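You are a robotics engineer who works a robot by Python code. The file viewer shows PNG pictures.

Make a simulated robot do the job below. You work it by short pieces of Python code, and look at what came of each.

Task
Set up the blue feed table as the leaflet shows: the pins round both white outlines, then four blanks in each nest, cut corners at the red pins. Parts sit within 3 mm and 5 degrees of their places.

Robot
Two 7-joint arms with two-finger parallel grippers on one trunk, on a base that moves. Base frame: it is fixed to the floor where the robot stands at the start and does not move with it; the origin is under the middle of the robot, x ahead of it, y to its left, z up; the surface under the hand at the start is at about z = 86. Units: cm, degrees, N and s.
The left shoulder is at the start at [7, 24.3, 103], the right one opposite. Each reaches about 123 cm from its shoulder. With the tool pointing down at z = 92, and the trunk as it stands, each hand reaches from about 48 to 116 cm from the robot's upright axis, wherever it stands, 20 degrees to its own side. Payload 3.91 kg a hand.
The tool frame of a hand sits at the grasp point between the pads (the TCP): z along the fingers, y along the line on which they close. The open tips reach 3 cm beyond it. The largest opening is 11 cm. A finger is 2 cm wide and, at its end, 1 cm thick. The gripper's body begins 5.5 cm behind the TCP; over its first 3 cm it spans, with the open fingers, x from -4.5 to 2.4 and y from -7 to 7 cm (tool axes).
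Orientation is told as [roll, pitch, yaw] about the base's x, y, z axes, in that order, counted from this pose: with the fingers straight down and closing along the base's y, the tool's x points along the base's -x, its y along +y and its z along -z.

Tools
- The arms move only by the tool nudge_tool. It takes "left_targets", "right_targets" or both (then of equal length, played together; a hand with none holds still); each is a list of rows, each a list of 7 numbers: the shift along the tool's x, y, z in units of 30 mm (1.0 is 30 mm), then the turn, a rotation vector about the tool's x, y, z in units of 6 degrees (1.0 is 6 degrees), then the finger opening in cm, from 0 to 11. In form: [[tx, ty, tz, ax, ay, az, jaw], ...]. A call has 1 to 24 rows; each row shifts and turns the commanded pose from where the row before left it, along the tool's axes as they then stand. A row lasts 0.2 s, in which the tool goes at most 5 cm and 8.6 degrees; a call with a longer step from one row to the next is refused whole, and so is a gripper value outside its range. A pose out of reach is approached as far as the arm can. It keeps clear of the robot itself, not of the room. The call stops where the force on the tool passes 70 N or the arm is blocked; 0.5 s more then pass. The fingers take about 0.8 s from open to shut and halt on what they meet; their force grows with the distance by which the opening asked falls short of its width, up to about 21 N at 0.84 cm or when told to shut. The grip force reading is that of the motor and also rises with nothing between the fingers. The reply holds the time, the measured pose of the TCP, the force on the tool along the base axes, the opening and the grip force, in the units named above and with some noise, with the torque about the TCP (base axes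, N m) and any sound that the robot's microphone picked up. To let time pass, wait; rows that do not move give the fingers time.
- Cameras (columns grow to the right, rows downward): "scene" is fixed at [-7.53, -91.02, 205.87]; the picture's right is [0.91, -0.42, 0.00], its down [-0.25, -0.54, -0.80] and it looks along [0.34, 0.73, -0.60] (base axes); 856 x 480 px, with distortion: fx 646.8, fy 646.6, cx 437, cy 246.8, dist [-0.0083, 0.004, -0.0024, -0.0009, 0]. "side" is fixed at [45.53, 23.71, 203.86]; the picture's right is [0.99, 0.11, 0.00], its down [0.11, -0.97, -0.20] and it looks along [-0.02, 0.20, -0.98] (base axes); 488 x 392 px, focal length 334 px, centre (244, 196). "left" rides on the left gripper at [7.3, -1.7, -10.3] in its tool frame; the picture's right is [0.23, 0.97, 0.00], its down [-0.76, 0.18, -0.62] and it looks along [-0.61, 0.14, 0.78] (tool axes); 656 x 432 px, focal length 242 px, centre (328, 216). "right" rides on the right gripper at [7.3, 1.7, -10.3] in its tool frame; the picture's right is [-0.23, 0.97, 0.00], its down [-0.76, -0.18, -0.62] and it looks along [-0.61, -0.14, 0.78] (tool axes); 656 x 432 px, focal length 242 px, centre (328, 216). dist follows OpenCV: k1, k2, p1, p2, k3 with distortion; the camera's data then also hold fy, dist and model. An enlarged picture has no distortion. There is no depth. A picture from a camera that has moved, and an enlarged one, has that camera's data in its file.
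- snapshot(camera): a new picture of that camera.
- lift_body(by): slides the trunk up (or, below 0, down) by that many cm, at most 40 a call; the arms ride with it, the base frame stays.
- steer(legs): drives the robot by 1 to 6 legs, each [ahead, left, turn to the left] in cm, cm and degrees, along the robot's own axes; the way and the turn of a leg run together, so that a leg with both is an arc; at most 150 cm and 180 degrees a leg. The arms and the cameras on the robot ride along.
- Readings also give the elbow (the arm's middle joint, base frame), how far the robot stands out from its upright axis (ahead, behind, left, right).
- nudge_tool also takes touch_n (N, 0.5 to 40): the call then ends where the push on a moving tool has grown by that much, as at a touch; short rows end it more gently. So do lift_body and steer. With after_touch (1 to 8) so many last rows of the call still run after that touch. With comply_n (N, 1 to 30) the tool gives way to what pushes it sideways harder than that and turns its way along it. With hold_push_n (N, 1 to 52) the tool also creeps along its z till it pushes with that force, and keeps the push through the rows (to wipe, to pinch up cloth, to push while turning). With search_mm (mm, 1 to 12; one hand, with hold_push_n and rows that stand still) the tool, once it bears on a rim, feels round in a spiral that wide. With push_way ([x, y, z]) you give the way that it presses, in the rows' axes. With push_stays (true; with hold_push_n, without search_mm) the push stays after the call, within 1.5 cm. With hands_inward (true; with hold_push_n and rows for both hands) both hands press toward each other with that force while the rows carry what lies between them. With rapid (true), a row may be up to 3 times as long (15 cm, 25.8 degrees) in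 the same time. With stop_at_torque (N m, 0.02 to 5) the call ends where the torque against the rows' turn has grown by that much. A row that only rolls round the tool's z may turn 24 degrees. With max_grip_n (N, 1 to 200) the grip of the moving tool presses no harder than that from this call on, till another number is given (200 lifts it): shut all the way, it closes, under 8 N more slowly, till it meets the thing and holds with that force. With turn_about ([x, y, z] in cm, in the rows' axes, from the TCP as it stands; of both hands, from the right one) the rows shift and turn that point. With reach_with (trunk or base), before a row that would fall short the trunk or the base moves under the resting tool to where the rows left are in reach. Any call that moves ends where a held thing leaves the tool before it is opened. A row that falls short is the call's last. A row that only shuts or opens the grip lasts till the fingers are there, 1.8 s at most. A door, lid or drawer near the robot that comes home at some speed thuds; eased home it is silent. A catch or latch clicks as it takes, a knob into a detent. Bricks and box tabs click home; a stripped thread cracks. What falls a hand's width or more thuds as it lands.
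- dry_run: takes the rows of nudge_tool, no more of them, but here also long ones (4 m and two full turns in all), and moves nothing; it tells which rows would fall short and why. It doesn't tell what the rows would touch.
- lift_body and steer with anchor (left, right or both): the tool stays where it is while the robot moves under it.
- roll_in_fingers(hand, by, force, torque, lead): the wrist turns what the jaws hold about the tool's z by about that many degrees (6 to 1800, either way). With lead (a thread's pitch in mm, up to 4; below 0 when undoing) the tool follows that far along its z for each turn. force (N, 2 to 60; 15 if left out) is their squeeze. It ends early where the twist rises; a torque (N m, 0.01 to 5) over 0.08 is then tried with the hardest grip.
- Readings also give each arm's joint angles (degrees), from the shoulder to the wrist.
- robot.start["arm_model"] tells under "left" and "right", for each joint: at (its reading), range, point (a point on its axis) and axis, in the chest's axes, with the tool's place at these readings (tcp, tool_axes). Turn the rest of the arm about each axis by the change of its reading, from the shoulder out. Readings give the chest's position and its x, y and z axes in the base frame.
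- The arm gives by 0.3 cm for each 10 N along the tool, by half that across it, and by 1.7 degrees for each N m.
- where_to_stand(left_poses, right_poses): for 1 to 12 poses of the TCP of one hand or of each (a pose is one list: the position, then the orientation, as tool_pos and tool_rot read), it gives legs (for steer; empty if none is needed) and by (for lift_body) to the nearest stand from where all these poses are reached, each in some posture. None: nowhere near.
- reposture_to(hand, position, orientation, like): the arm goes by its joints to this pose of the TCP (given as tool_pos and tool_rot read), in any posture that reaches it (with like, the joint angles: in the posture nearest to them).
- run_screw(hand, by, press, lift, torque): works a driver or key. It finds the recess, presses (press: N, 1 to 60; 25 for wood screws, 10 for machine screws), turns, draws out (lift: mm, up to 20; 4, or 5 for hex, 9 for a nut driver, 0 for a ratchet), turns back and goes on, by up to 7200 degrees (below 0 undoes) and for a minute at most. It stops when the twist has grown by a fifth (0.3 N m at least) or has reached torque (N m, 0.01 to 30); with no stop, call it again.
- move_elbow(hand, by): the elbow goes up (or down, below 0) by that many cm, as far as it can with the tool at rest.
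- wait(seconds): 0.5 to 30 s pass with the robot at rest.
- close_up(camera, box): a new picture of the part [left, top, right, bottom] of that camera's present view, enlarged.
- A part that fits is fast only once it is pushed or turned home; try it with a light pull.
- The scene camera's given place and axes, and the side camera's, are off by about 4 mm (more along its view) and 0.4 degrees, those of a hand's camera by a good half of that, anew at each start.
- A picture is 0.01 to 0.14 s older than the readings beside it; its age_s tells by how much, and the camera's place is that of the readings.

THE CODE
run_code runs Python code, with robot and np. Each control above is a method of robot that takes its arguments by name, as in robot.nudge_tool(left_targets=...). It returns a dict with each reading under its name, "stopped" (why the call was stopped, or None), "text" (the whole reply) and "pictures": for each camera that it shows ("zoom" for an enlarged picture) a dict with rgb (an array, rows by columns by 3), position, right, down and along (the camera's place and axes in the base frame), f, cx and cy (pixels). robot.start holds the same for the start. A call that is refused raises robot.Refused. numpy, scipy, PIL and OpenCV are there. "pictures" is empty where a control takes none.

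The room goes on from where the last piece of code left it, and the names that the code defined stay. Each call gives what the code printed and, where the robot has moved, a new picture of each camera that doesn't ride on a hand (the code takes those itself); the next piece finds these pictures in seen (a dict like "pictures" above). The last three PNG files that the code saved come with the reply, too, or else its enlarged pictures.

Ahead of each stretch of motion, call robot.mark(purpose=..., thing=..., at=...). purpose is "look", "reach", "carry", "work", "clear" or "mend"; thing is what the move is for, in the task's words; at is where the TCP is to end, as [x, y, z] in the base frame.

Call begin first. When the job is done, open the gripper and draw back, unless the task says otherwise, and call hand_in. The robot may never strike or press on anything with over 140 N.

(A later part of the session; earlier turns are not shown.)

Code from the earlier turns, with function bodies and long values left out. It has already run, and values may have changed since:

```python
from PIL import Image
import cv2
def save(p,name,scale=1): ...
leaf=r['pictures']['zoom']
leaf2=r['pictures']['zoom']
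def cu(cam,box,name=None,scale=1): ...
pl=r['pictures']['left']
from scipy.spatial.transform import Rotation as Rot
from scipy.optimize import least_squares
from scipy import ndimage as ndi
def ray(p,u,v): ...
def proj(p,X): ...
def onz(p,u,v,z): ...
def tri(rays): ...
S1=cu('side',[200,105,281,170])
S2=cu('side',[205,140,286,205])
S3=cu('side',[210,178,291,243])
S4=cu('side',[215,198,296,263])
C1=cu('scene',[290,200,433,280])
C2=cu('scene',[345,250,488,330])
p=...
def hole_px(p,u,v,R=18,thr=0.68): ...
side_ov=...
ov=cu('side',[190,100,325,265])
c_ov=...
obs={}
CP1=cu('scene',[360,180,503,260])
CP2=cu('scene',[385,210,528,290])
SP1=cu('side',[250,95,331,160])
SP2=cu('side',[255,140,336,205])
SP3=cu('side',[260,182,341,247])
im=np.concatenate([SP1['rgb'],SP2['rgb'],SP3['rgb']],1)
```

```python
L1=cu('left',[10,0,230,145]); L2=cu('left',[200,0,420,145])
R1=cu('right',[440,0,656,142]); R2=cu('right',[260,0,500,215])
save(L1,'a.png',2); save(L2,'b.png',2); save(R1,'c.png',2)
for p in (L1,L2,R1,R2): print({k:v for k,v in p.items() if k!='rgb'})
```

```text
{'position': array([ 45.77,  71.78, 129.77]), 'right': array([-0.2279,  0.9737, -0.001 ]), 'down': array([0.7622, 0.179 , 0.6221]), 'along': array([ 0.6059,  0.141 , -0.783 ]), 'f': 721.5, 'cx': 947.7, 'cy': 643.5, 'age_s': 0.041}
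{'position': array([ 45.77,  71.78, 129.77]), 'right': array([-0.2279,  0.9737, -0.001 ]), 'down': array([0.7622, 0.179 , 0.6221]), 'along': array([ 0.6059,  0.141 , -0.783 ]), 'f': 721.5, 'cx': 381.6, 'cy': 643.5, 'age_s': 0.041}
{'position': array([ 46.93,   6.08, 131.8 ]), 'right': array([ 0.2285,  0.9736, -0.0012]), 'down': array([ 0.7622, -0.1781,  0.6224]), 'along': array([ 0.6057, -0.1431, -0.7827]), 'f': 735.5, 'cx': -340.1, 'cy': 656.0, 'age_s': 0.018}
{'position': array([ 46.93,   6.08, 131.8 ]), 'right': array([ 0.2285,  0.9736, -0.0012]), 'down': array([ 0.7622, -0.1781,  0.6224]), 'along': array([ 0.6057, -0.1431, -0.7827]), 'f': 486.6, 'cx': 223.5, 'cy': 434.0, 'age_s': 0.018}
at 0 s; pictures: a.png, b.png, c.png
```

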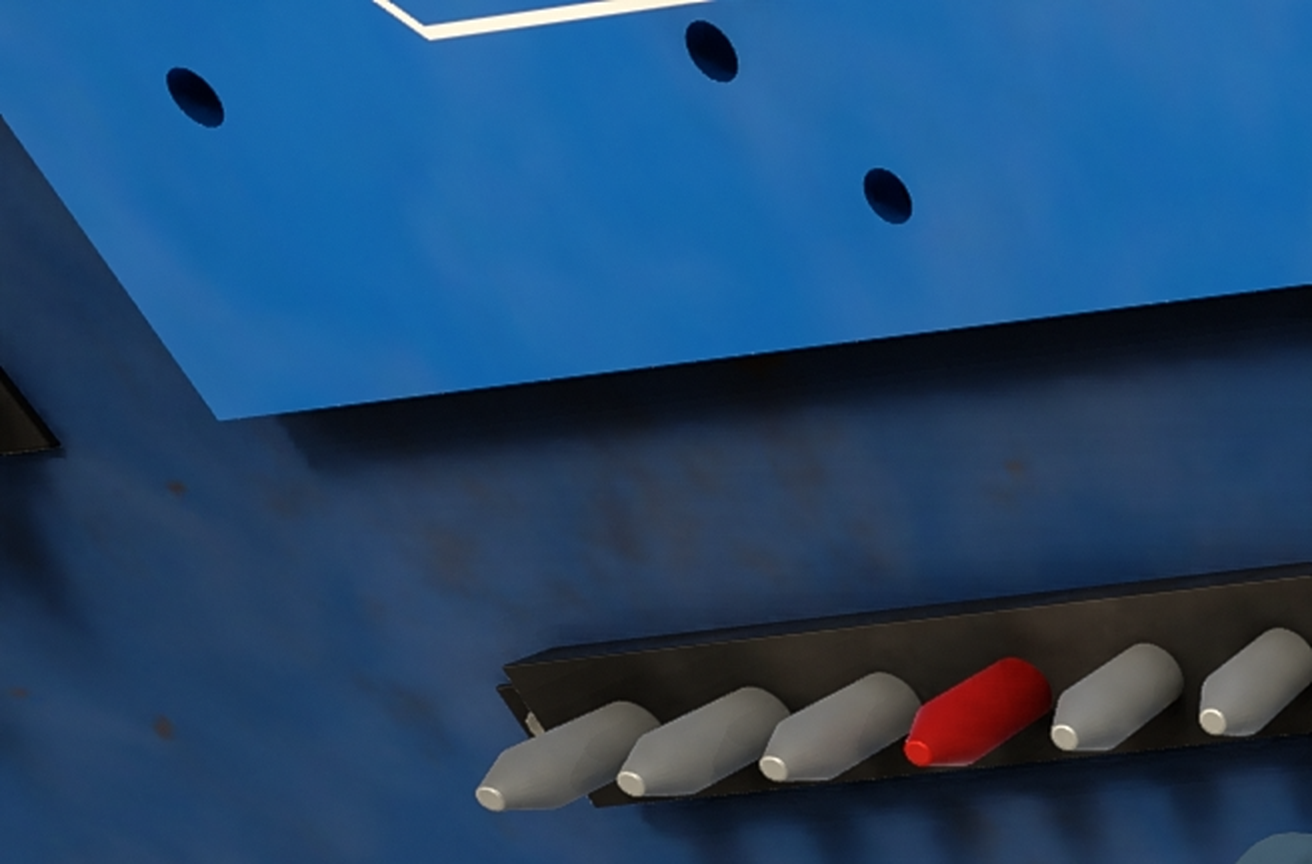

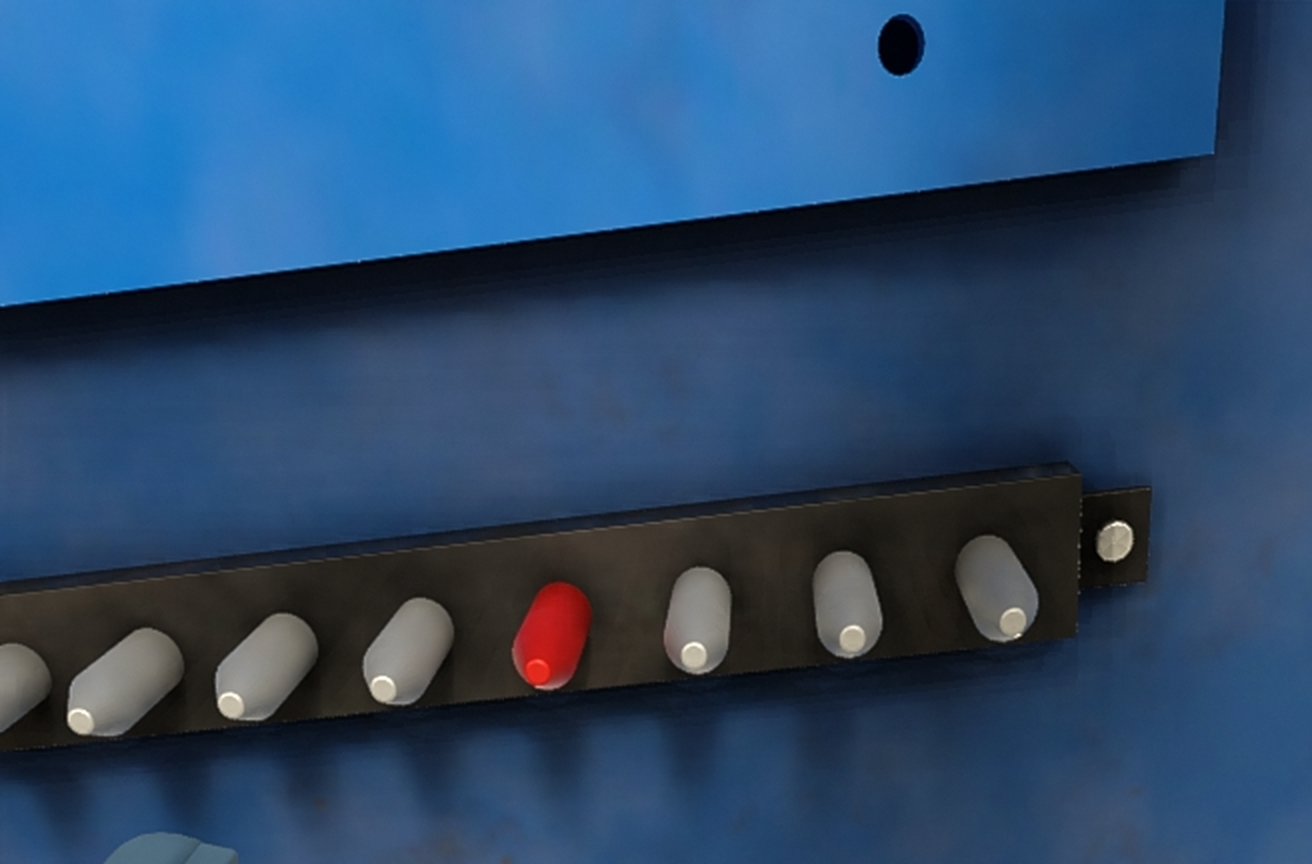

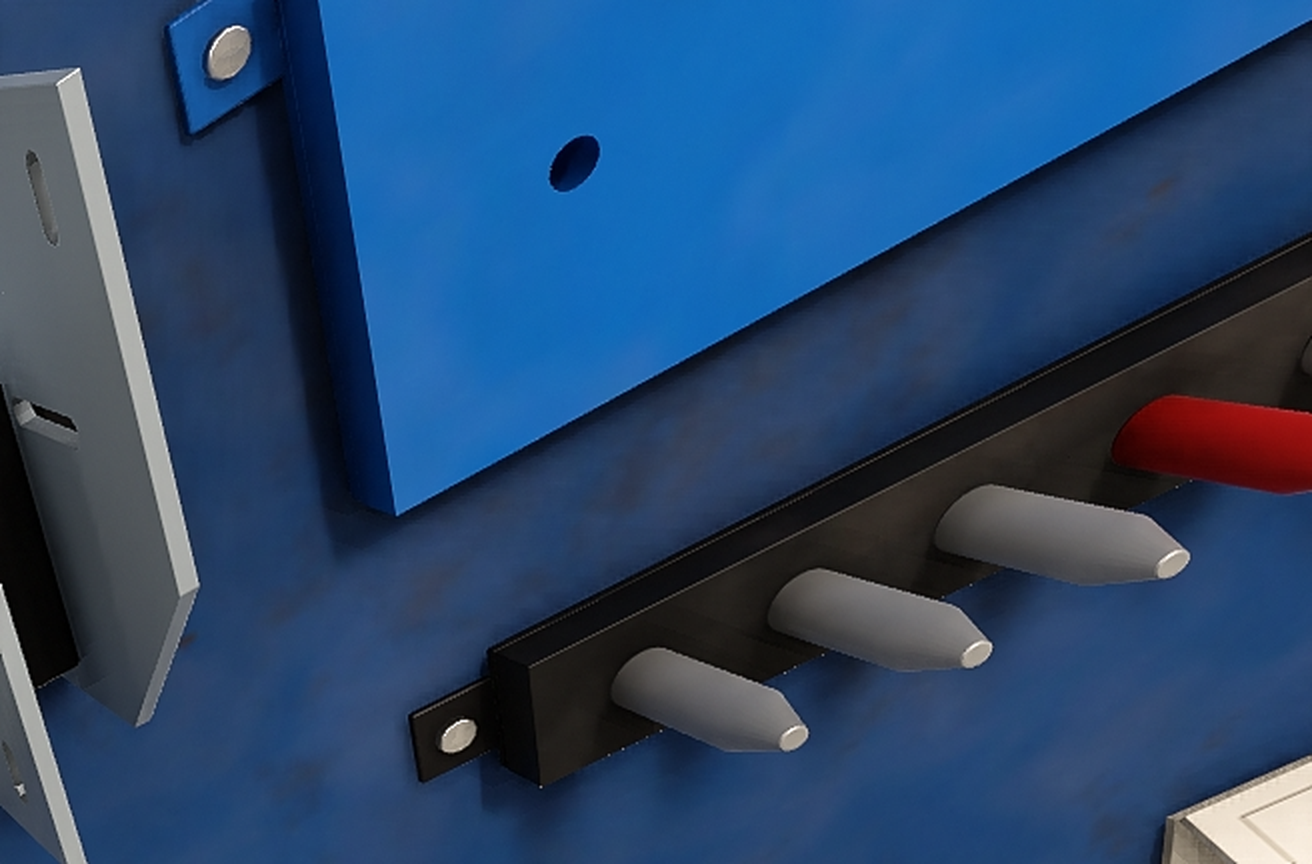

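```python
CB1=cu('scene',[435,272,578,352]); CB2=cu('scene',[445,310,588,390])
SB1=cu('side',[240,248,321,313]); SB2=cu('side',[248,300,329,365])
save(R2,'a.png',2); save(CB1,'b.png',1.5)
im=np.concatenate([SB1['rgb'],SB2['rgb']],1); Image.fromarray(im).resize((976*3//2,392*3//2),Image.LANCZOS).save('c.png')
```

```text
at 0 s; pictures: a.png, b.png, c.png
```

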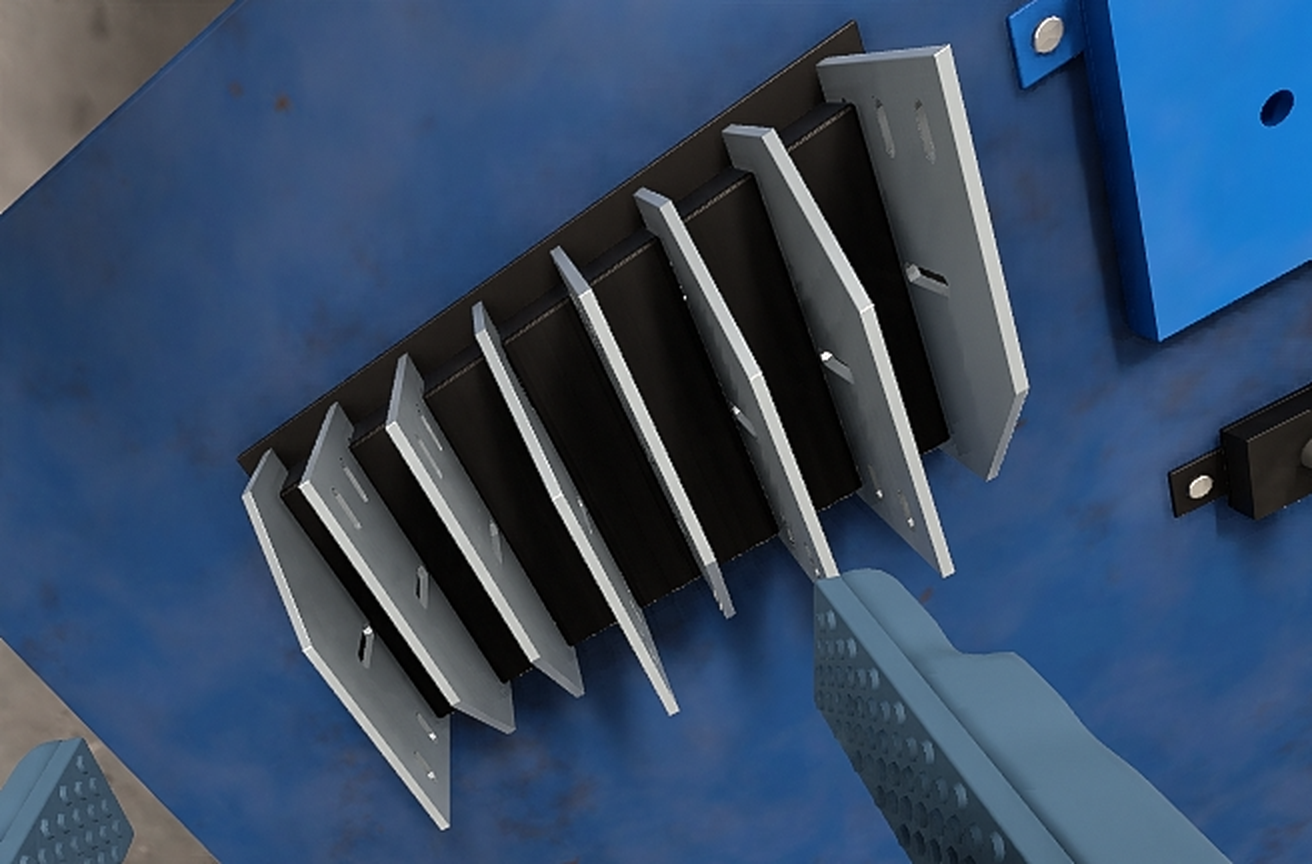

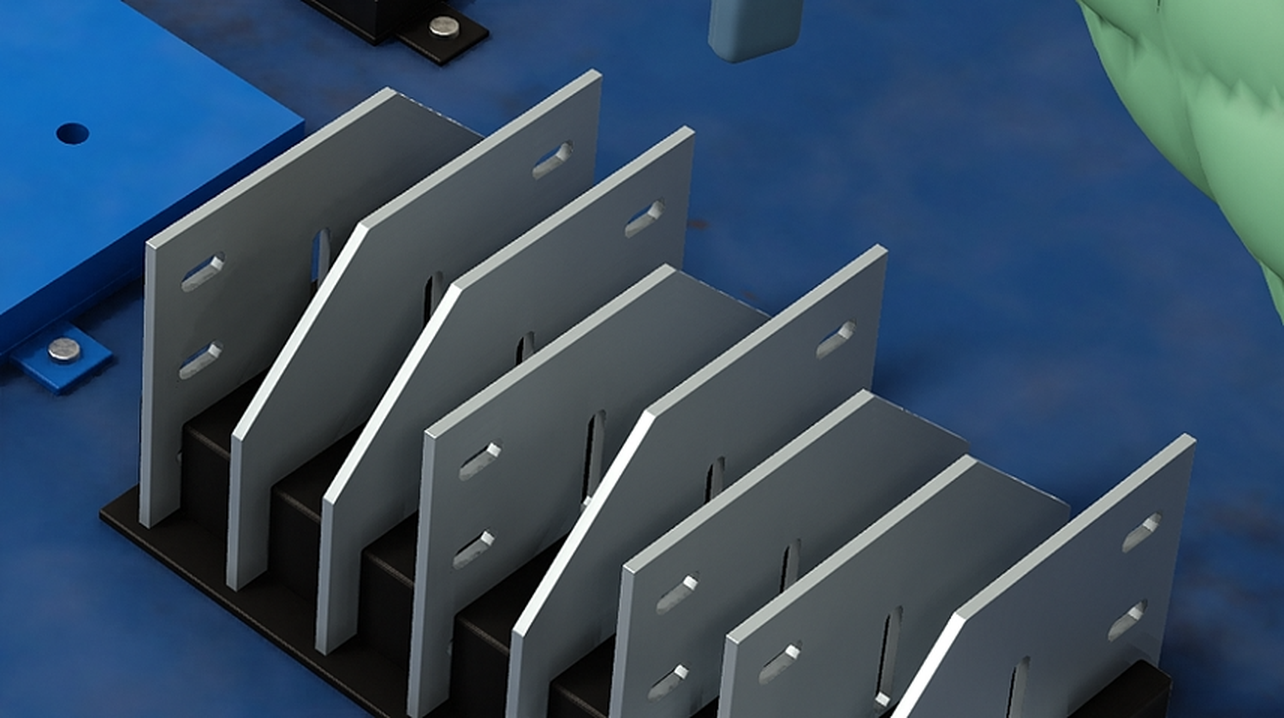

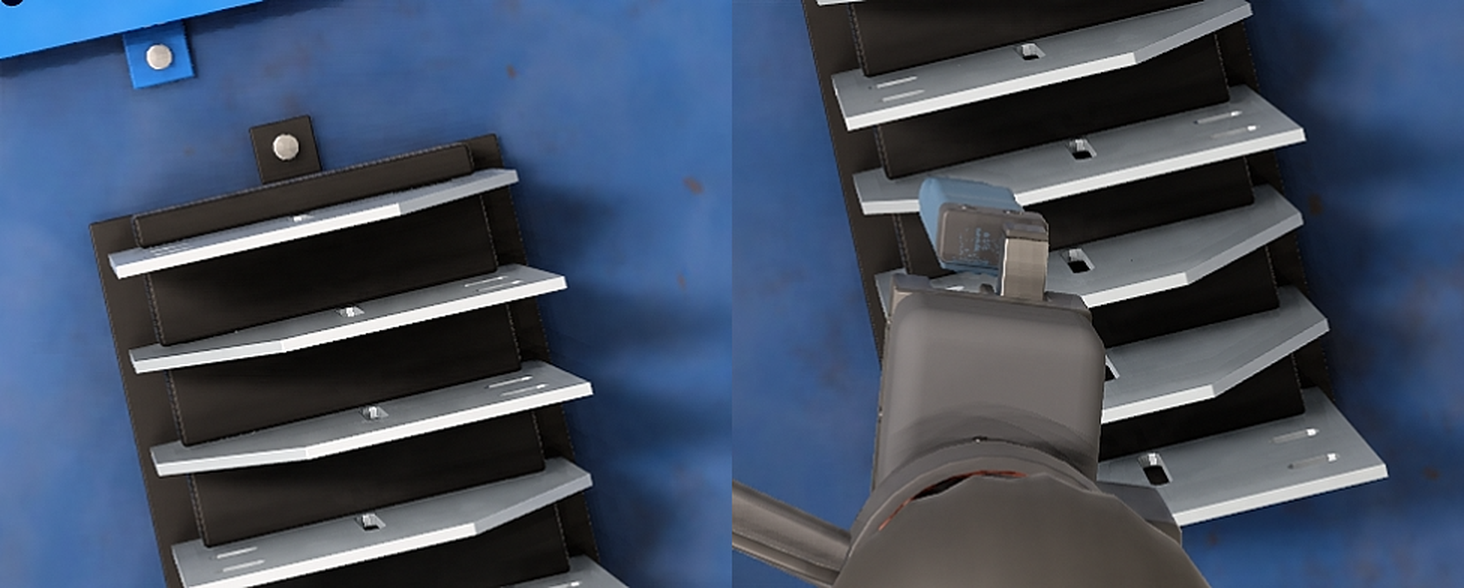

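```python
def tip_px(p,u,v,R,red=False):
    im=np.asarray(p['rgb']).astype(float)
    ch=im[...,0] if not red else im[...,0]+im[...,1]
    k=4; u0,v0=int(round(u)),int(round(v)); R2=int(R*1.7)+1
    w=ch[v0-R2:v0+R2+1,u0-R2:u0+R2+1]
    if w.shape!=(2*R2+1,2*R2+1): return (u,v)
    w=cv2.resize(w,None,fx=k,fy=k,interpolation=cv2.INTER_CUBIC)
    yy,xx=np.mgrid[:w.shape[0],:w.shape[1]]
    X=u0-R2+(xx+.5)/k; Y=v0-R2+(yy+.5)/k
    d=np.hypot(X-u,Y-v)
    inner=np.median(w[d<R*0.55]); outer=np.percentile(w[(d>R*1.3)&(d<R*1.7)],85)
    m=(w>(inner+outer)/2)&(d<R*1.6)
    lab,n=ndi.label(m)
    if n==0: return (u,v)
    i=np.argmax([((lab==i)&(d<R)).sum() for i in range(1,n+1)])+1
    mm=ndi.binary_fill_holes(lab==i)
    return X[mm].mean(),Y[mm].mean()
def montage(items,name,R=14,k=5,cols=12):
    tiles=[]
    for lab,p,u,v in items:
        im=np.asarray(p['rgb'])
        M=np.array([[k,0,-(u-R)*k+ (k-1)/2],[0,k,-(v-R)*k+(k-1)/2]],float)
        t=cv2.warpAffine(im,M,(2*R*k,2*R*k),flags=cv2.INTER_CUBIC).copy()
        c=R*k
        cv2.line(t,(c-6,c),(c+6,c),(0,255,0),1);cv2.line(t,(c,c-6),(c,c+6),(0,255,0),1)
        cv2.putText(t,lab,(2,12),cv2.FONT_HERSHEY_SIMPLEX,0.4,(255,255,0),1)
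        tiles.append(t)
    while len(tiles)%cols: tiles.append(np.zeros_like(tiles[0]))
    im=np.concatenate([np.concatenate(tiles[i:i+cols],1) for i in range(0,len(tiles),cols)],0)
    Image.fromarray(im).save(name)
picks=[]
for i,(u,v) in enumerate([(205,131),(273,171),(342,213),(413,255),(485,298),(559,342),(635,387),(712,434),(791,481),(872,529),(954,578),(1039,629)]): picks.append((f'P{i}','scene',CP1,u/1.5,v/1.5,5))
for i,(u,v) in enumerate([(1012,621),(852,637),(694,654),(538,671),(383,688),(230,704),(80,720)]): picks.append((f'P{i}','left',L2,u/2,v/2,6))
for i,(u,v) in enumerate([(1064,736),(917,752),(772,768),(630,783),(489,798)]): picks.append((f'P{i+7}','left',L1,u/2,v/2,6))
for i,(u,v) in zip((11,10,9),[(794,738),(976,654),(1173,563)]): picks.append((f'P{i}','right',R1,u/2,v/2,7))
for i,(u,v) in enumerate([(198,76),(213,134),(229,193),(244,254)]): picks.append((f'P{i}','side',SP1,u,v,5))
for i,(u,v) in enumerate([(718,42),(734,104),(750,166),(767,230)]): picks.append((f'P{i+4}','side',SP2,u-488,v,5))
for i,(u,v) in enumerate([(1240,39),(1258,104),(1275,170),(1293,237)]): picks.append((f'P{i+8}','side',SP3,u-976,v,5))
items=[]
for n,c,p,u,v,R in picks:
    if n in('P3','P8'): uu,vv=u,v
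    else: uu,vv=tip_px(p,u,v,R)
    items.append((n+c[:3],p,uu,vv))
montage(items,'a.png',R=11,k=5)
```

```text
at 0 s; pictures: a.png
```

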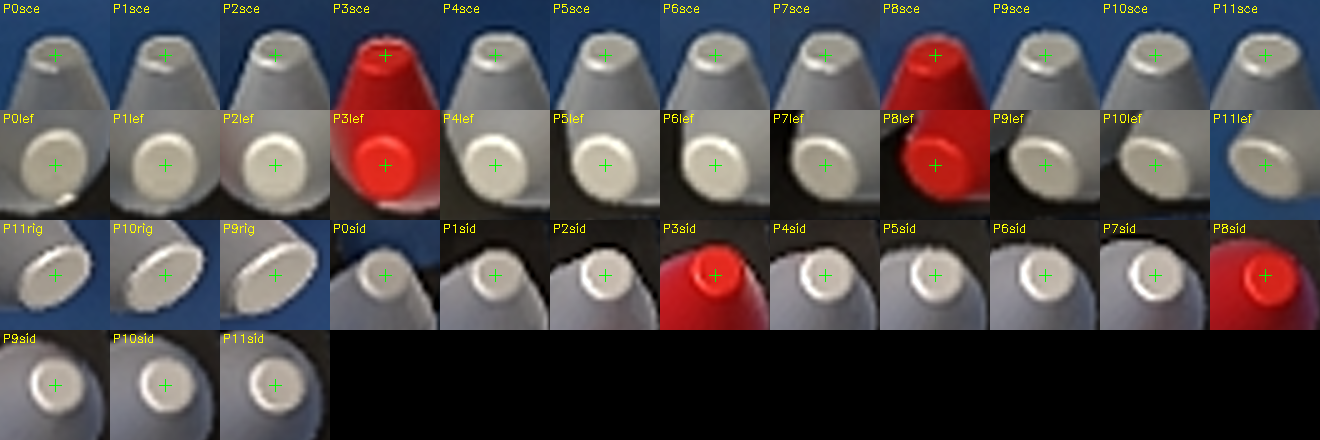

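```python
for (n,c,p,u,v,R),(l,_,uu,vv) in zip(picks,items):
    if c=='scene': uu,vv=u,v
    obs.setdefault(n,[]).append((c,p,uu,vv))
def addh(n,c,p,u,v,R=20):
    h=hole_px(p,u,v,R); obs[n].append((c,p,h[0],h[1]))
addh('Rr2','left',L1,97.5,48.5); addh('Rc','left',L1,356,25.5); addh('Rc2','left',L1,444,97.5); addh('Lc2','left',L2,450.5,22); addh('Rr2','right',R1,287.5,81.5)
obs['scrT']=[('scene',C2,871/1.5,547/1.5),('right',R1,230.5/2,52/2),('side',SB1,158/1.5,57/1.5)]
obs['scrPR']=[('scene',CP2,893/1.5,581/1.5),('right',R1,458/2,736/2),('side',SP3,1286-976,316)]
obs['scrPL']=[('left',L2,1115/2,540/2),('side',SP1,172,73)]
obs['cRF']=[('left',L1,219/2,420/2),('right',R1,397/2,515/2),('scene',C2,1112/1.5,318/1.5),('side',SP3,1158-976,371)]
obs['cLF']=[('left',L2,1214/2,153/2),('scene',C1,578/1.5,101/1.5),('side',S1,686/2,9/2)]
CAMS=['scene','side','left','right']
camcorr={c:np.zeros(6) for c in CAMS}
def corr(p,c,x=None):
    x=camcorr[c] if x is None else x
    R=np.array([p['right'],p['down'],p['along']]).T
    U,_,Vt=np.linalg.svd(R); R=U@Vt
    R2=R@Rot.from_rotvec(np.radians(x[3:])).as_matrix()
    q=dict(p); q['position']=np.array(p['position'])+R@x[:3]; q['right'],q['down'],q['along']=R2.T
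    return q
holes=list(side_ov.keys())
PT={}
def bundle(extra=None,verbose=True):
    names=[n for n in obs if len(obs[n])>=2]
    X0=[PT[n] if n in PT else tri([ray(corr(p,c),u,v) for c,p,u,v in obs[n]])[0] for n in names]
    pics={}
    for n in names:
        for c,p,u,v in obs[n]: pics.setdefault(id(p),(c,p,[],[])); pics[id(p)][2].append(names.index(n)); pics[id(p)][3].append((u,v))
    # per-view pose noise for hand cameras
    views={}
    for k,(c,p,_,_) in pics.items():
        if c in('left','right'): views.setdefault((c,)+tuple(np.round(p['position'],3)),len(views))
    nv=len(views)
    x0=np.concatenate([np.concatenate([camcorr[c] for c in CAMS]),np.zeros(6*nv),np.ravel(X0)])
    hi=[names.index(n) for n in holes]+[names.index('cRF'),names.index('cLF')]; pi=[names.index(f'P{i}') for i in range(12)]
    def res(x,show=False):
        cc={c:x[6*i:6*i+6] for i,c in enumerate(CAMS)}
        V=x[24:24+6*nv].reshape(-1,6)
        X=x[24+6*nv:].reshape(-1,3); out=[]
        for k,(c,p,idx,uv) in pics.items():
            xx=cc[c]
            if c in('left','right'): xx=xx+V[views[(c,)+tuple(np.round(p['position'],3))]]
            e=(proj(corr(p,c,xx),X[idx])-np.array(uv))
            if show: print(c,len(idx),np.sqrt((e**2).mean()).round(2),end=' | ')
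            out.append(e.ravel()/0.5)
        for c in CAMS:
            s=np.array([.4,.4,.7,.4,.4,.4]) if c in('scene','side') else np.array([.2,.2,.3,.22,.22,.22])
            out.append(cc[c]/s)
        out.append((V/np.array([.02,.02,.02,.04,.04,.04])).ravel())
        out.append((X[hi,2]-X[hi,2].mean())/0.01); out.append((X[pi,2]-X[pi,2].mean())/0.02)
        if extra: out.append(extra(cc,{n:X[i] for i,n in enumerate(names)}))
        return np.concatenate(out)
    s=least_squares(res,x0,loss='soft_l1',f_scale=2)
    for i,c in enumerate(CAMS): camcorr[c]=s.x[6*i:6*i+6].copy()
    for n,X in zip(names,s.x[24+6*nv:].reshape(-1,3)): PT[n]=X
    cov=np.linalg.inv(s.jac.T@s.jac); sd=np.sqrt(np.diag(cov))
    if verbose:
        res(s.x,True); print()
        for i,c in enumerate(CAMS): print(c,camcorr[c].round(2),sd[6*i:6*i+6].round(2))
    return {n:v for n,v in zip(names,sd[24+6*nv:].reshape(-1,3))}
sd=bundle()
for n in PT: print(n,PT[n].round(2),sd[n].round(2))
```

```text
side 7 0.12 | scene 13 0.07 | side 10 0.04 | left 10 0.16 | scene 14 0.1 | side 2 0.14 | left 9 0.15 | side 6 0.09 | right 7 0.2 | scene 12 0.2 | side 5 0.23 | side 4 0.04 | side 6 0.43 | side 1 0.34 | scene 1 0.45 | 
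scene [ 0.28 -0.07 -0.1   0.07  0.34  0.06] [0.31 0.23 0.49 0.05 0.09 0.08]
side [ 0.08  0.07 -0.26 -0.05 -0.07 -0.11] [0.26 0.24 0.27 0.11 0.13 0.11]
left [-0.03  0.09 -0.01 -0.03  0.    0.18] [0.18 0.17 0.21 0.14 0.1  0.11]
right [ 0.02 -0.21 -0.06  0.1   0.11 -0.08] [0.16 0.18 0.21 0.17 0.15 0.14]
La [31.19 72.76 88.03] [0.2  0.2  0.25]
Lb [36.88 74.7  88.03] [0.2  0.2  0.25]
Lc [41.71 71.13 88.03] [0.2  0.19 0.25]
Lr [42.03 61.56 88.03] [0.19 0.17 0.25]
Ld [37.1  56.95 88.03] [0.19 0.17 0.25]
Le [32.35 58.74 88.03] [0.19 0.17 0.25]
La2 [28.1  74.09 88.03] [0.2  0.2  0.25]
Lb2 [38.52 77.64 88.03] [0.2  0.21 0.25]
Lc2 [43.56 74.4  88.03] [0.2  0.2  0.25]
Lr2 [45.16 59.7  88.03] [0.19 0.17 0.25]
Ld2 [35.46 54.01 88.03] [0.19 0.16 0.25]
Le2 [30.28 56.13 88.03] [0.19 0.17 0.25]
Ra [39.71 47.71 88.03] [0.18 0.16 0.25]
Rb [45.4  49.65 88.03] [0.19 0.16 0.25]
Rc [50.23 46.09 88.03] [0.19 0.15 0.25]
Rr [50.56 36.53 88.03] [0.19 0.15 0.25]
Rd [45.63 31.91 88.03] [0.18 0.15 0.25]
Re [40.88 33.7  88.03] [0.18 0.15 0.25]
Ra2 [36.62 49.04 88.03] [0.18 0.16 0.25]
Rb2 [47.04 52.6  88.03] [0.19 0.16 0.25]
Rc2 [52.07 49.36 88.03] [0.19 0.16 0.25]
Rr2 [53.67 34.65 88.03] [0.19 0.15 0.25]
Rd2 [43.99 28.97 88.03] [0.18 0.15 0.25]
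Re2 [38.81 31.09 88.03] [0.18 0.15 0.25]
P0 [53.19 79.57 93.34] [0.21 0.21 0.24]
P1 [54.4  75.96 93.35] [0.21 0.2  0.24]
P2 [55.62 72.36 93.34] [0.21 0.19 0.24]
P3 [56.84 68.75 93.34] [0.2  0.18 0.24]
P4 [58.07 65.16 93.35] [0.2  0.18 0.24]
P5 [59.3  61.56 93.35] [0.2  0.17 0.24]
P6 [60.53 57.96 93.35] [0.2  0.17 0.24]
P7 [61.75 54.35 93.34] [0.2  0.16 0.24]
P8 [62.96 50.75 93.36] [0.2  0.16 0.24]
P9 [64.2  47.16 93.35] [0.2  0.16 0.24]
P10 [65.43 43.56 93.35] [0.2  0.15 0.24]
P11 [66.65 39.95 93.35] [0.2  0.15 0.24]
scrT [49.86 27.25 86.48] [0.18 0.15 0.26]
scrPR [67.95 36.26 86.42] [0.21 0.16 0.26]
scrPL [51.99 83.06 86.43] [0.22 0.23 0.33]
cRF [60.63 32.18 88.03] [0.19 0.15 0.25]
cLF [43.76 81.87 88.03] [0.21 0.22 0.25]
at 0 s; pictures: none, as the robot has not moved
```

```python
def frame():
    global TH,E1,E2,O,ZT
    d=np.mean([PT['L'+k]-PT['R'+k] for k in ('a','b','c','r','d','e','a2','b2','c2','r2','d2','e2')],0)
    TH=np.degrees(np.arctan2(-d[0],d[1])); E1=np.array([np.cos(np.radians(TH)),np.sin(np.radians(TH)),0]); E2=np.array([-E1[1],E1[0],0])
    O=np.mean([PT[n] for n in ('Ra','Rb')],0); ZT=O[2]; O=O*np.array([1,1,0])
    return d
d=frame(); print(TH,np.linalg.norm(d))
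def T(X): X=np.asarray(X)-O; return np.stack([X@E1,X@E2,X[...,2]],-1)
def W(t): t=np.asarray(t,float); return O+t[...,0:1]*E1+t[...,1:2]*E2+t[...,2:3]*np.array([0,0,1.])
for n in PT: print(n,T(PT[n]).round(2),end='; ')
print()
c2=corr(C2,'scene')
for n,(u,v) in {'o1':(275,259),'o2':(533,113),'o3':(739,251),'o4':(733,396),'o5':(589,485),'cRN':(555,675)}.items(): print(n,T(onz(c2,u/1.5,v/1.5,ZT)).round(2))
# rails: bottom corner then top
def height(p,b,t,z0):
    B=onz(p,*b,z0); o,dd=ray(p,*t); s=((B-o)[:2]@dd[:2])/(dd[:2]@dd[:2]); return T(B).round(2),(o+s*dd)[2]-z0
print('rail',height(c2,(353/1.5,283/1.5),(353/1.5,255/1.5),ZT),height(c2,(566/1.5,160/1.5),(566/1.5,134/1.5),ZT),height(c2,(334/1.5,270/1.5),(333/1.5,244/1.5),ZT))
print('rail',height(c2,(546/1.5,421/1.5),(546/1.5,394/1.5),ZT),height(c2,(700/1.5,327/1.5),(700/1.5,301/1.5),ZT))
# blanks: top corners (mid-thickness) scene & right & side
cb=corr(CB1,'scene'); r2=corr(R2,'right'); s1=corr(SB1,'side'); s2=corr(SB2,'side')
def t3(*a):
    X,e=tri([ray(p,u/s,v/s) for p,s,u,v in a]); return T(X).round(2),np.round(e,2)
print('B0 near top',t3((cb,1.5,151,245),(r2,2,941,48),(s1,1.5,117,272)))
print('B0 cut top',t3((cb,1.5,391,90),(r2,2,1022,390),(s1,1.5,399,210)))
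print('B0 cut low',t3((r2,2,993,477),(s1,1.5,517,176)))
print('B0 near bottom',t3((cb,1.5,144,525),(r2,2,821,64)))
print('B1 far top',t3((cb,1.5,597,72),(r2,2,948,574),(s1,1.5,565,283)))
print('B1 cut top',t3((cb,1.5,363,226),(r2,2,868,310),(s1,1.5,283,346)))
print('B1 cut low',t3((cb,1.5,237,437),(r2,2,769,132),(s1,1.5,135,366)))
print('B1 near bottom',t3((cb,1.5,232,588),(r2,2,729,128)))
print('B2 far top',t3((cb,1.5,689,129),(s1,1.5,591,390)))
print('B2 cut top',t3((cb,1.5,456,286),(r2,2,756,376),(s1,1.5,305,454)))
print('B3 near top',t3((cb,1.5,430,434),(r2,2,582,292),(s2,1.5,848-732,123)))
print('B3 cut top',t3((cb,1.5,670,266),(r2,2,708,565),(s2,1.5,1136-732,58)))
print('B4 far top',t3((cb,1.5,882,247),(r2,2,674,713),(s2,1.5,1305-732,135)))
print('B4 cut top',t3((cb,1.5,651,413),(r2,2,557,496)))
print('B5 near top',t3((cb,1.5,629,568),(r2,2,393,425)))
print('B5 cut top',t3((cb,1.5,867,392),(r2,2,537,656),(s2,1.5,1186-732,278)))
print('B6 near top',t3((cb,1.5,732,639),(r2,2,305,486)))
print('B6 cut top',t3((cb,1.5,970,456),(r2,2,455,704),(s2,1.5,1213-732,391)))
print('B7 far top',t3((cb,1.5,1190,437),(r2,2,445,827),(s2,1.5,1387-732,471)))
print('B7 cut top',t3((cb,1.5,960,614),(r2,2,307,650)))
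```

```text
18.796046187806333 26.453789683833755
La [-3.   26.46 88.03]; Lb [ 3.   26.46 88.03]; Lc [ 6.43 21.53 88.03]; Lr [ 3.65 12.36 88.03]; Ld [-2.5   9.59 88.03]; Le [-6.42 12.81 88.03]; La2 [-5.5  28.71 88.03]; Lb2 [ 5.51 28.72 88.03]; Lc2 [ 9.24 24.02 88.03]; Lr2 [ 6.01  9.59 88.03]; Ld2 [-5.    7.33 88.03]; Le2 [-9.22 11.01 88.03]; Ra [-3.   -0.   88.03]; Rb [ 3.    0.   88.03]; Rc [ 6.42 -4.93 88.03]; Rr [  3.66 -14.09  88.03]; Rd [ -2.5  -16.87  88.03]; Re [ -6.42 -13.64  88.03]; Ra2 [-5.51  2.25 88.03]; Rb2 [ 5.5   2.26 88.03]; Rc2 [ 9.23 -2.42 88.03]; Rr2 [  6.   -16.86  88.03]; Rd2 [ -5.   -19.12  88.03]; Re2 [ -9.22 -15.45  88.03]; P0 [20.02 25.81 93.34]; P1 [20.   22.01 93.35]; P2 [19.99 18.21 93.34]; P3 [19.99 14.39 93.34]; P4 [20.   10.6  93.35]; P5 [20.    6.8  93.35]; P6 [20.    2.99 93.35]; P7 [20.   -0.82 93.34]; P8 [19.98 -4.62 93.36]; P9 [19.99 -8.42 93.35]; P10 [ 20.   -12.22  93.35]; P11 [ 20.   -16.03  93.35]; scrT [  0.   -22.64  86.48]; scrPR [ 20.03 -19.95  86.42]; scrPL [20.   29.51 86.43]; cRF [ 11.79 -21.45  88.03]; cLF [11.83 31.03 88.03]; 
o1 [-5.47 -0.96 88.03]
o2 [ 5.51 -0.97 88.03]
o3 [  5.53 -10.89  88.03]
o4 [  0.55 -15.93  88.03]
o5 [ -5.45 -15.93  88.03]
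cRN [-11.75 -21.45  88.03]
rail (array([-4.44, -3.6 , 88.03]), np.float64(1.1460099395520444)) (array([ 4.64, -3.58, 88.03]), np.float64(1.0790901762873517)) (array([-4.46, -2.68, 88.03]), np.float64(1.0679262361253876))
rail (array([ -4.43, -12.81,  88.03]), np.float64(1.0960416283803767)) (array([  2.07, -12.79,  88.03]), np.float64(1.064619167790866))
B0 near top (array([ -3.51, -29.67,  97.23]), array([0.04, 0.07, 0.04]))
B0 cut top (array([  6.49, -29.68,  97.24]), array([0.02, 0.02, 0.02]))
B0 cut low (array([ 11.5 , -29.63,  92.25]), array([0.03, 0.03]))
B0 near bottom (array([ -3.46, -29.68,  86.27]), array([0.04, 0.04]))
B1 far top (array([ 11.5 , -33.29,  97.22]), array([0.02, 0.03, 0.01]))
B1 cut top (array([  1.55, -33.25,  97.21]), array([0.03, 0.02, 0.01]))
B1 cut low (array([ -3.48, -33.23,  92.22]), array([0.03, 0.03, 0.03]))
B1 near bottom (array([ -3.43, -33.21,  86.19]), array([0.02, 0.02]))
B2 far top (array([ 11.48, -36.9 ,  97.27]), array([0.02, 0.02]))
B2 cut top (array([  1.47, -36.88,  97.3 ]), array([0.  , 0.02, 0.02]))
B3 near top (array([ -3.49, -40.5 ,  97.23]), array([0.03, 0.12, 0.09]))
B3 cut top (array([  6.54, -40.51,  97.25]), array([0.06, 0.11, 0.06]))
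B4 far top (array([ 11.52, -44.09,  97.24]), array([0.03, 0.04, 0.03]))
B4 cut top (array([  1.47, -44.12,  97.31]), array([0.02, 0.02]))
B5 near top (array([ -3.44, -47.67,  97.25]), array([0.01, 0.01]))
B5 cut top (array([  6.49, -47.63,  97.21]), array([0.03, 0.06, 0.03]))
B6 near top (array([ -3.45, -51.31,  97.27]), array([0.03, 0.03]))
B6 cut top (array([  6.49, -51.29,  97.33]), array([0.03, 0.06, 0.05]))
B7 far top (array([ 11.5 , -54.9 ,  97.22]), array([0.02, 0.04, 0.04]))
B7 cut top (array([  1.48, -54.92,  97.39]), array([0.01, 0.01]))
at 0 s; pictures: none, as the robot has not moved
```

```python
lf=corr(leaf,'scene'); l2=corr(leaf2,'side')
print('leaflet TL',t3((lf,1,322,21),(l2,1,264,16)),'TR',t3((lf,1,643,155),(l2,1,363,288)),'BR',t3((lf,1,523,459),(l2,1,197,370)))
print('BL',T(onz(lf,223,297,86.1)).round(2))
sd0=corr(robot.start['pictures']['side'],'side')
for uv in [(176,70),(209,235),(236,388),(457,368),(385,165)]: print(uv,T(onz(sd0,*uv,86)).round(1))
cp=corr(CP2,'scene')
print('rack corners',height(cp,(826/1.5,600/1.5),(827/1.5,556/1.5),86.0),height(cp,(905/1.5,553/1.5),(907/1.5,507/1.5),86.0))
# pin profile in scene
X=PT['P11']
for dz in (0,1,1.5,1.6,2,5,5.3,5.5,5.6): print(dz,(proj(cp,X-np.array([0,0,dz]))*1.5).round(1), end=' ')
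print('px/cm',1.5*cp['f']/((X-cp['position'])@cp['along']))
G1=cu('scene',[455,180,598,290]); save(G1,'a.png',1.5)
G2=cu('scene',[330,45,473,155]); save(G2,'b.png',1.5)
G3=cu('scene',[436,122,486,150]); save(G3,'c.png',1.5)
```

```text
leaflet TL (array([ 48.66,  41.57, 112.14]), array([0.08, 0.08])) TR (array([ 49.93,  -0.28, 112.13]), array([0.17, 0.17])) BR (array([34.63, -1.07, 86.07]), array([0.14, 0.14]))
BL [33.36 40.98 86.1 ]
(176, 70) [-15.5  53.5  86. ]
(209, 235) [-15.2 -12.4  86. ]
(236, 388) [-16.2 -62.7  86. ]
(457, 368) [ 55.7 -72.2  86. ]
(385, 165) [53. -1. 86.]
rack corners (array([ 18.11, -18.73,  86.  ]), np.float64(1.8394331784101041)) (array([ 21.78, -18.85,  86.  ]), np.float64(1.931392390384147))
0 [814.2 360.2] 1 [813.  384.8] 1.5 [812.5 397.1] 1.6 [812.3 399.5] 2 [811.9 409.3] 5 [808.4 481.9] 5.3 [808.  489.1] 5.5 [807.8 493.9] 5.6 [807.7 496.3] px/cm 30.92596648872034
at 0 s; pictures: a.png, b.png, c.png
```

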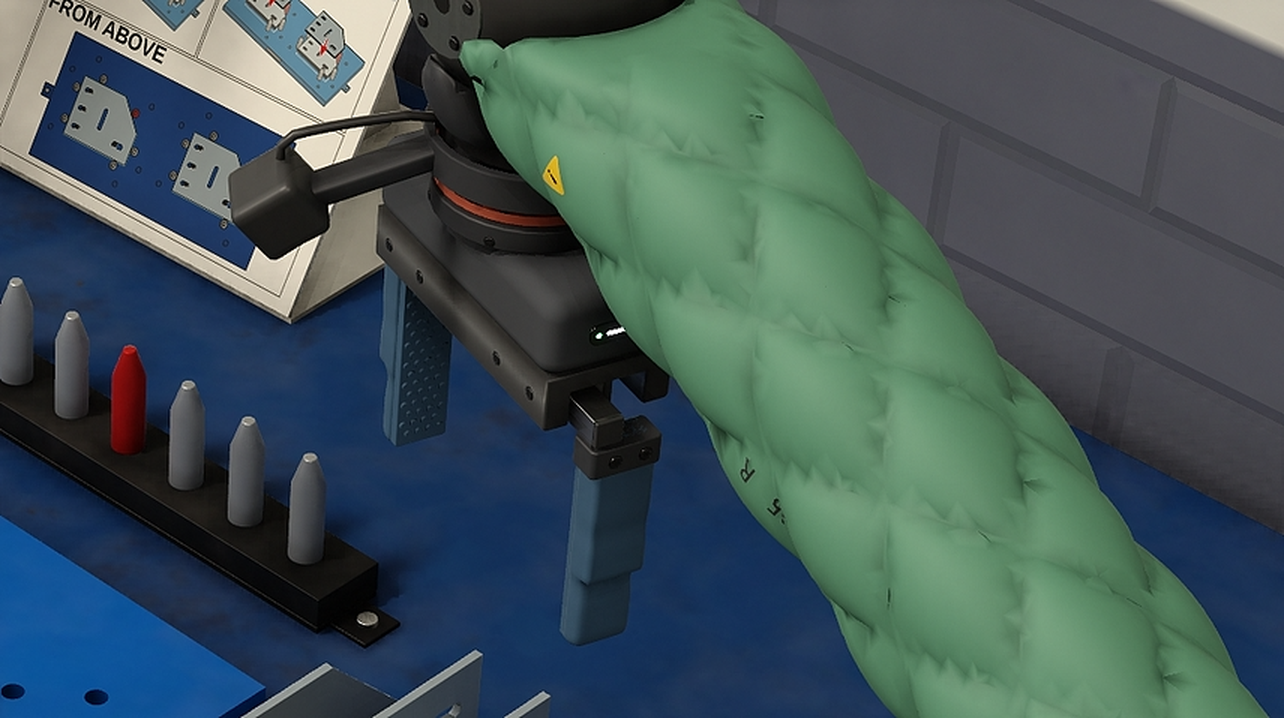

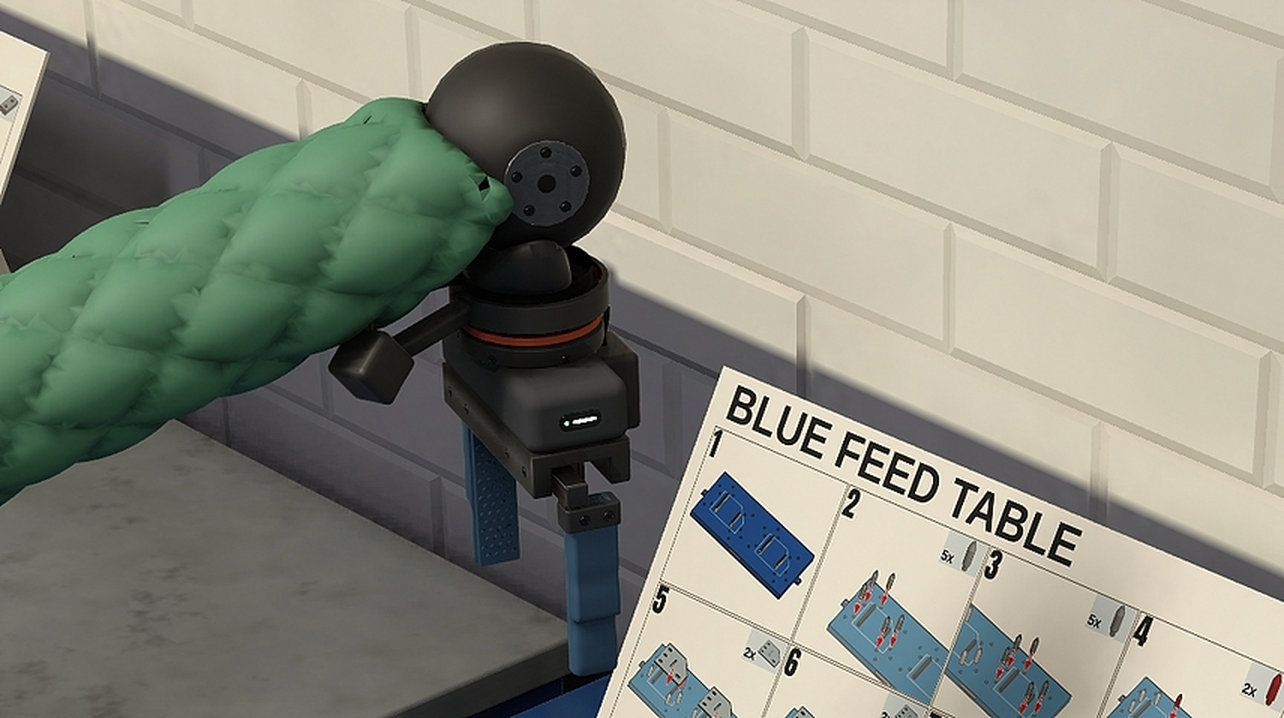

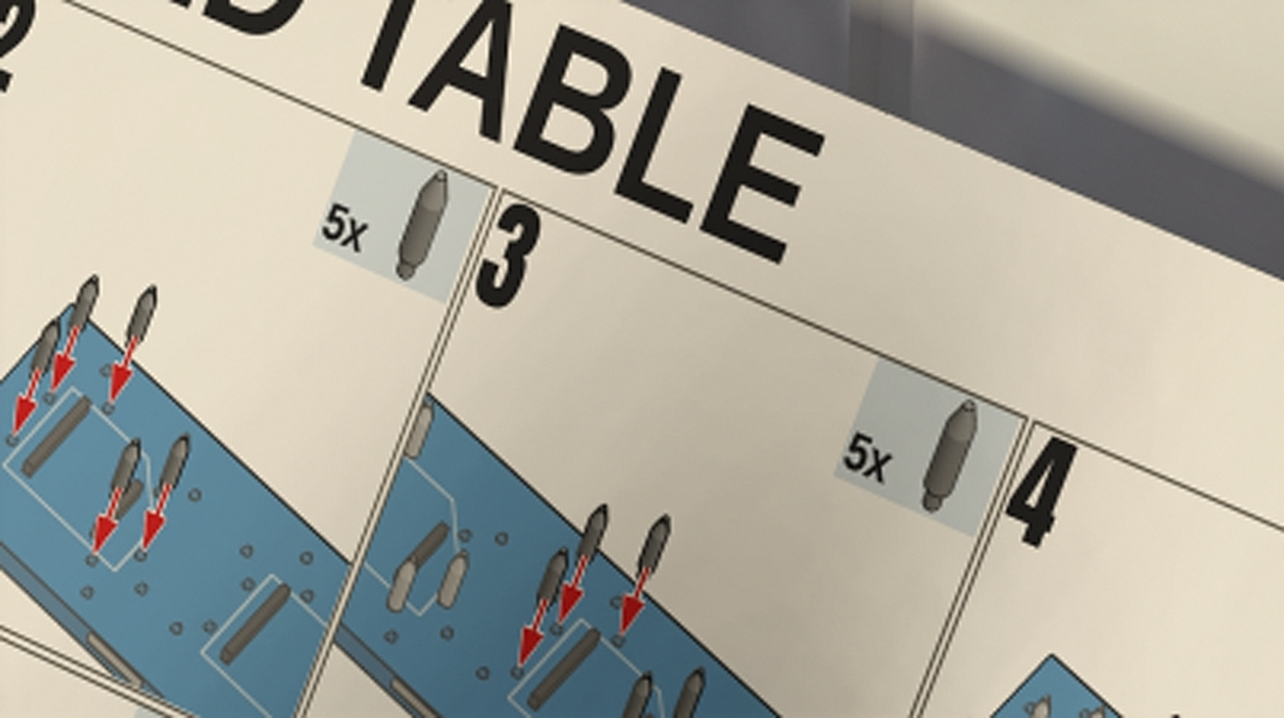

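```python
R0=np.diag([-1.,1,-1])
def rpy2R(r): return Rot.from_euler('xyz',r,degrees=True).as_matrix()@R0
def R2rpy(R): return Rot.from_matrix(R@R0.T).as_euler('xyz',degrees=True)
def pose(r,h): return np.array(r[h+'_tool_pos'],float),rpy2R(r[h+'_tool_rot'])
def boxlines(lo,hi):
    c=np.array([[x,y,z] for x in(lo[0],hi[0]) for y in(lo[1],hi[1]) for z in(lo[2],hi[2])])
    return [(c[i],c[j]) for i in range(8) for j in range(i+1,8) if bin(i^j).count('1')==1]
def overlay(p,cam,lines,name,scale=2,crop=None,col=(255,255,0)):
    q=corr(p,cam); im=cv2.resize(np.asarray(p['rgb']),None,fx=scale,fy=scale,interpolation=cv2.INTER_CUBIC).copy()
    for ln in lines:
        a,b=ln[:2]; cl=ln[2] if len(ln)>2 else col
        A=proj(q,a)*scale-.5;B=proj(q,b)*scale-.5
        if not(np.all(np.abs(A)<1e5) and np.all(np.abs(B)<1e5)): continue
        cv2.line(im,tuple((A*16).round().astype(int).tolist()),tuple((B*16).round().astype(int).tolist()),cl,1,cv2.LINE_AA,4)
    if crop: im=im[int(crop[1]*scale):int(crop[3]*scale),int(crop[0]*scale):int(crop[2]*scale)]
    if name: Image.fromarray(im).save(name)
    return im
def griplines(P,R,w=11):
    L=boxlines((-1,w/2,1),(1,w/2+1,3))+boxlines((-1,-w/2-1,1),(1,-w/2,3))+boxlines((-2.4,-5.5,-7.5),(2.4,5.5,-5.5))
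    return [(P+R@a,P+R@b) for a,b in L]
P,R=pose(robot.start,'right'); overlay(G1,'scene',griplines(P,R),'a.png',3,(200,90,500,450))
P,R=pose(robot.start,'left'); overlay(G2,'scene',griplines(P,R),'b.png',3,(200,170,500,470))
overlay(pl,'left',griplines(P,R),'c.png',2)
```

```text
at 0 s; pictures: a.png, b.png, c.png
```

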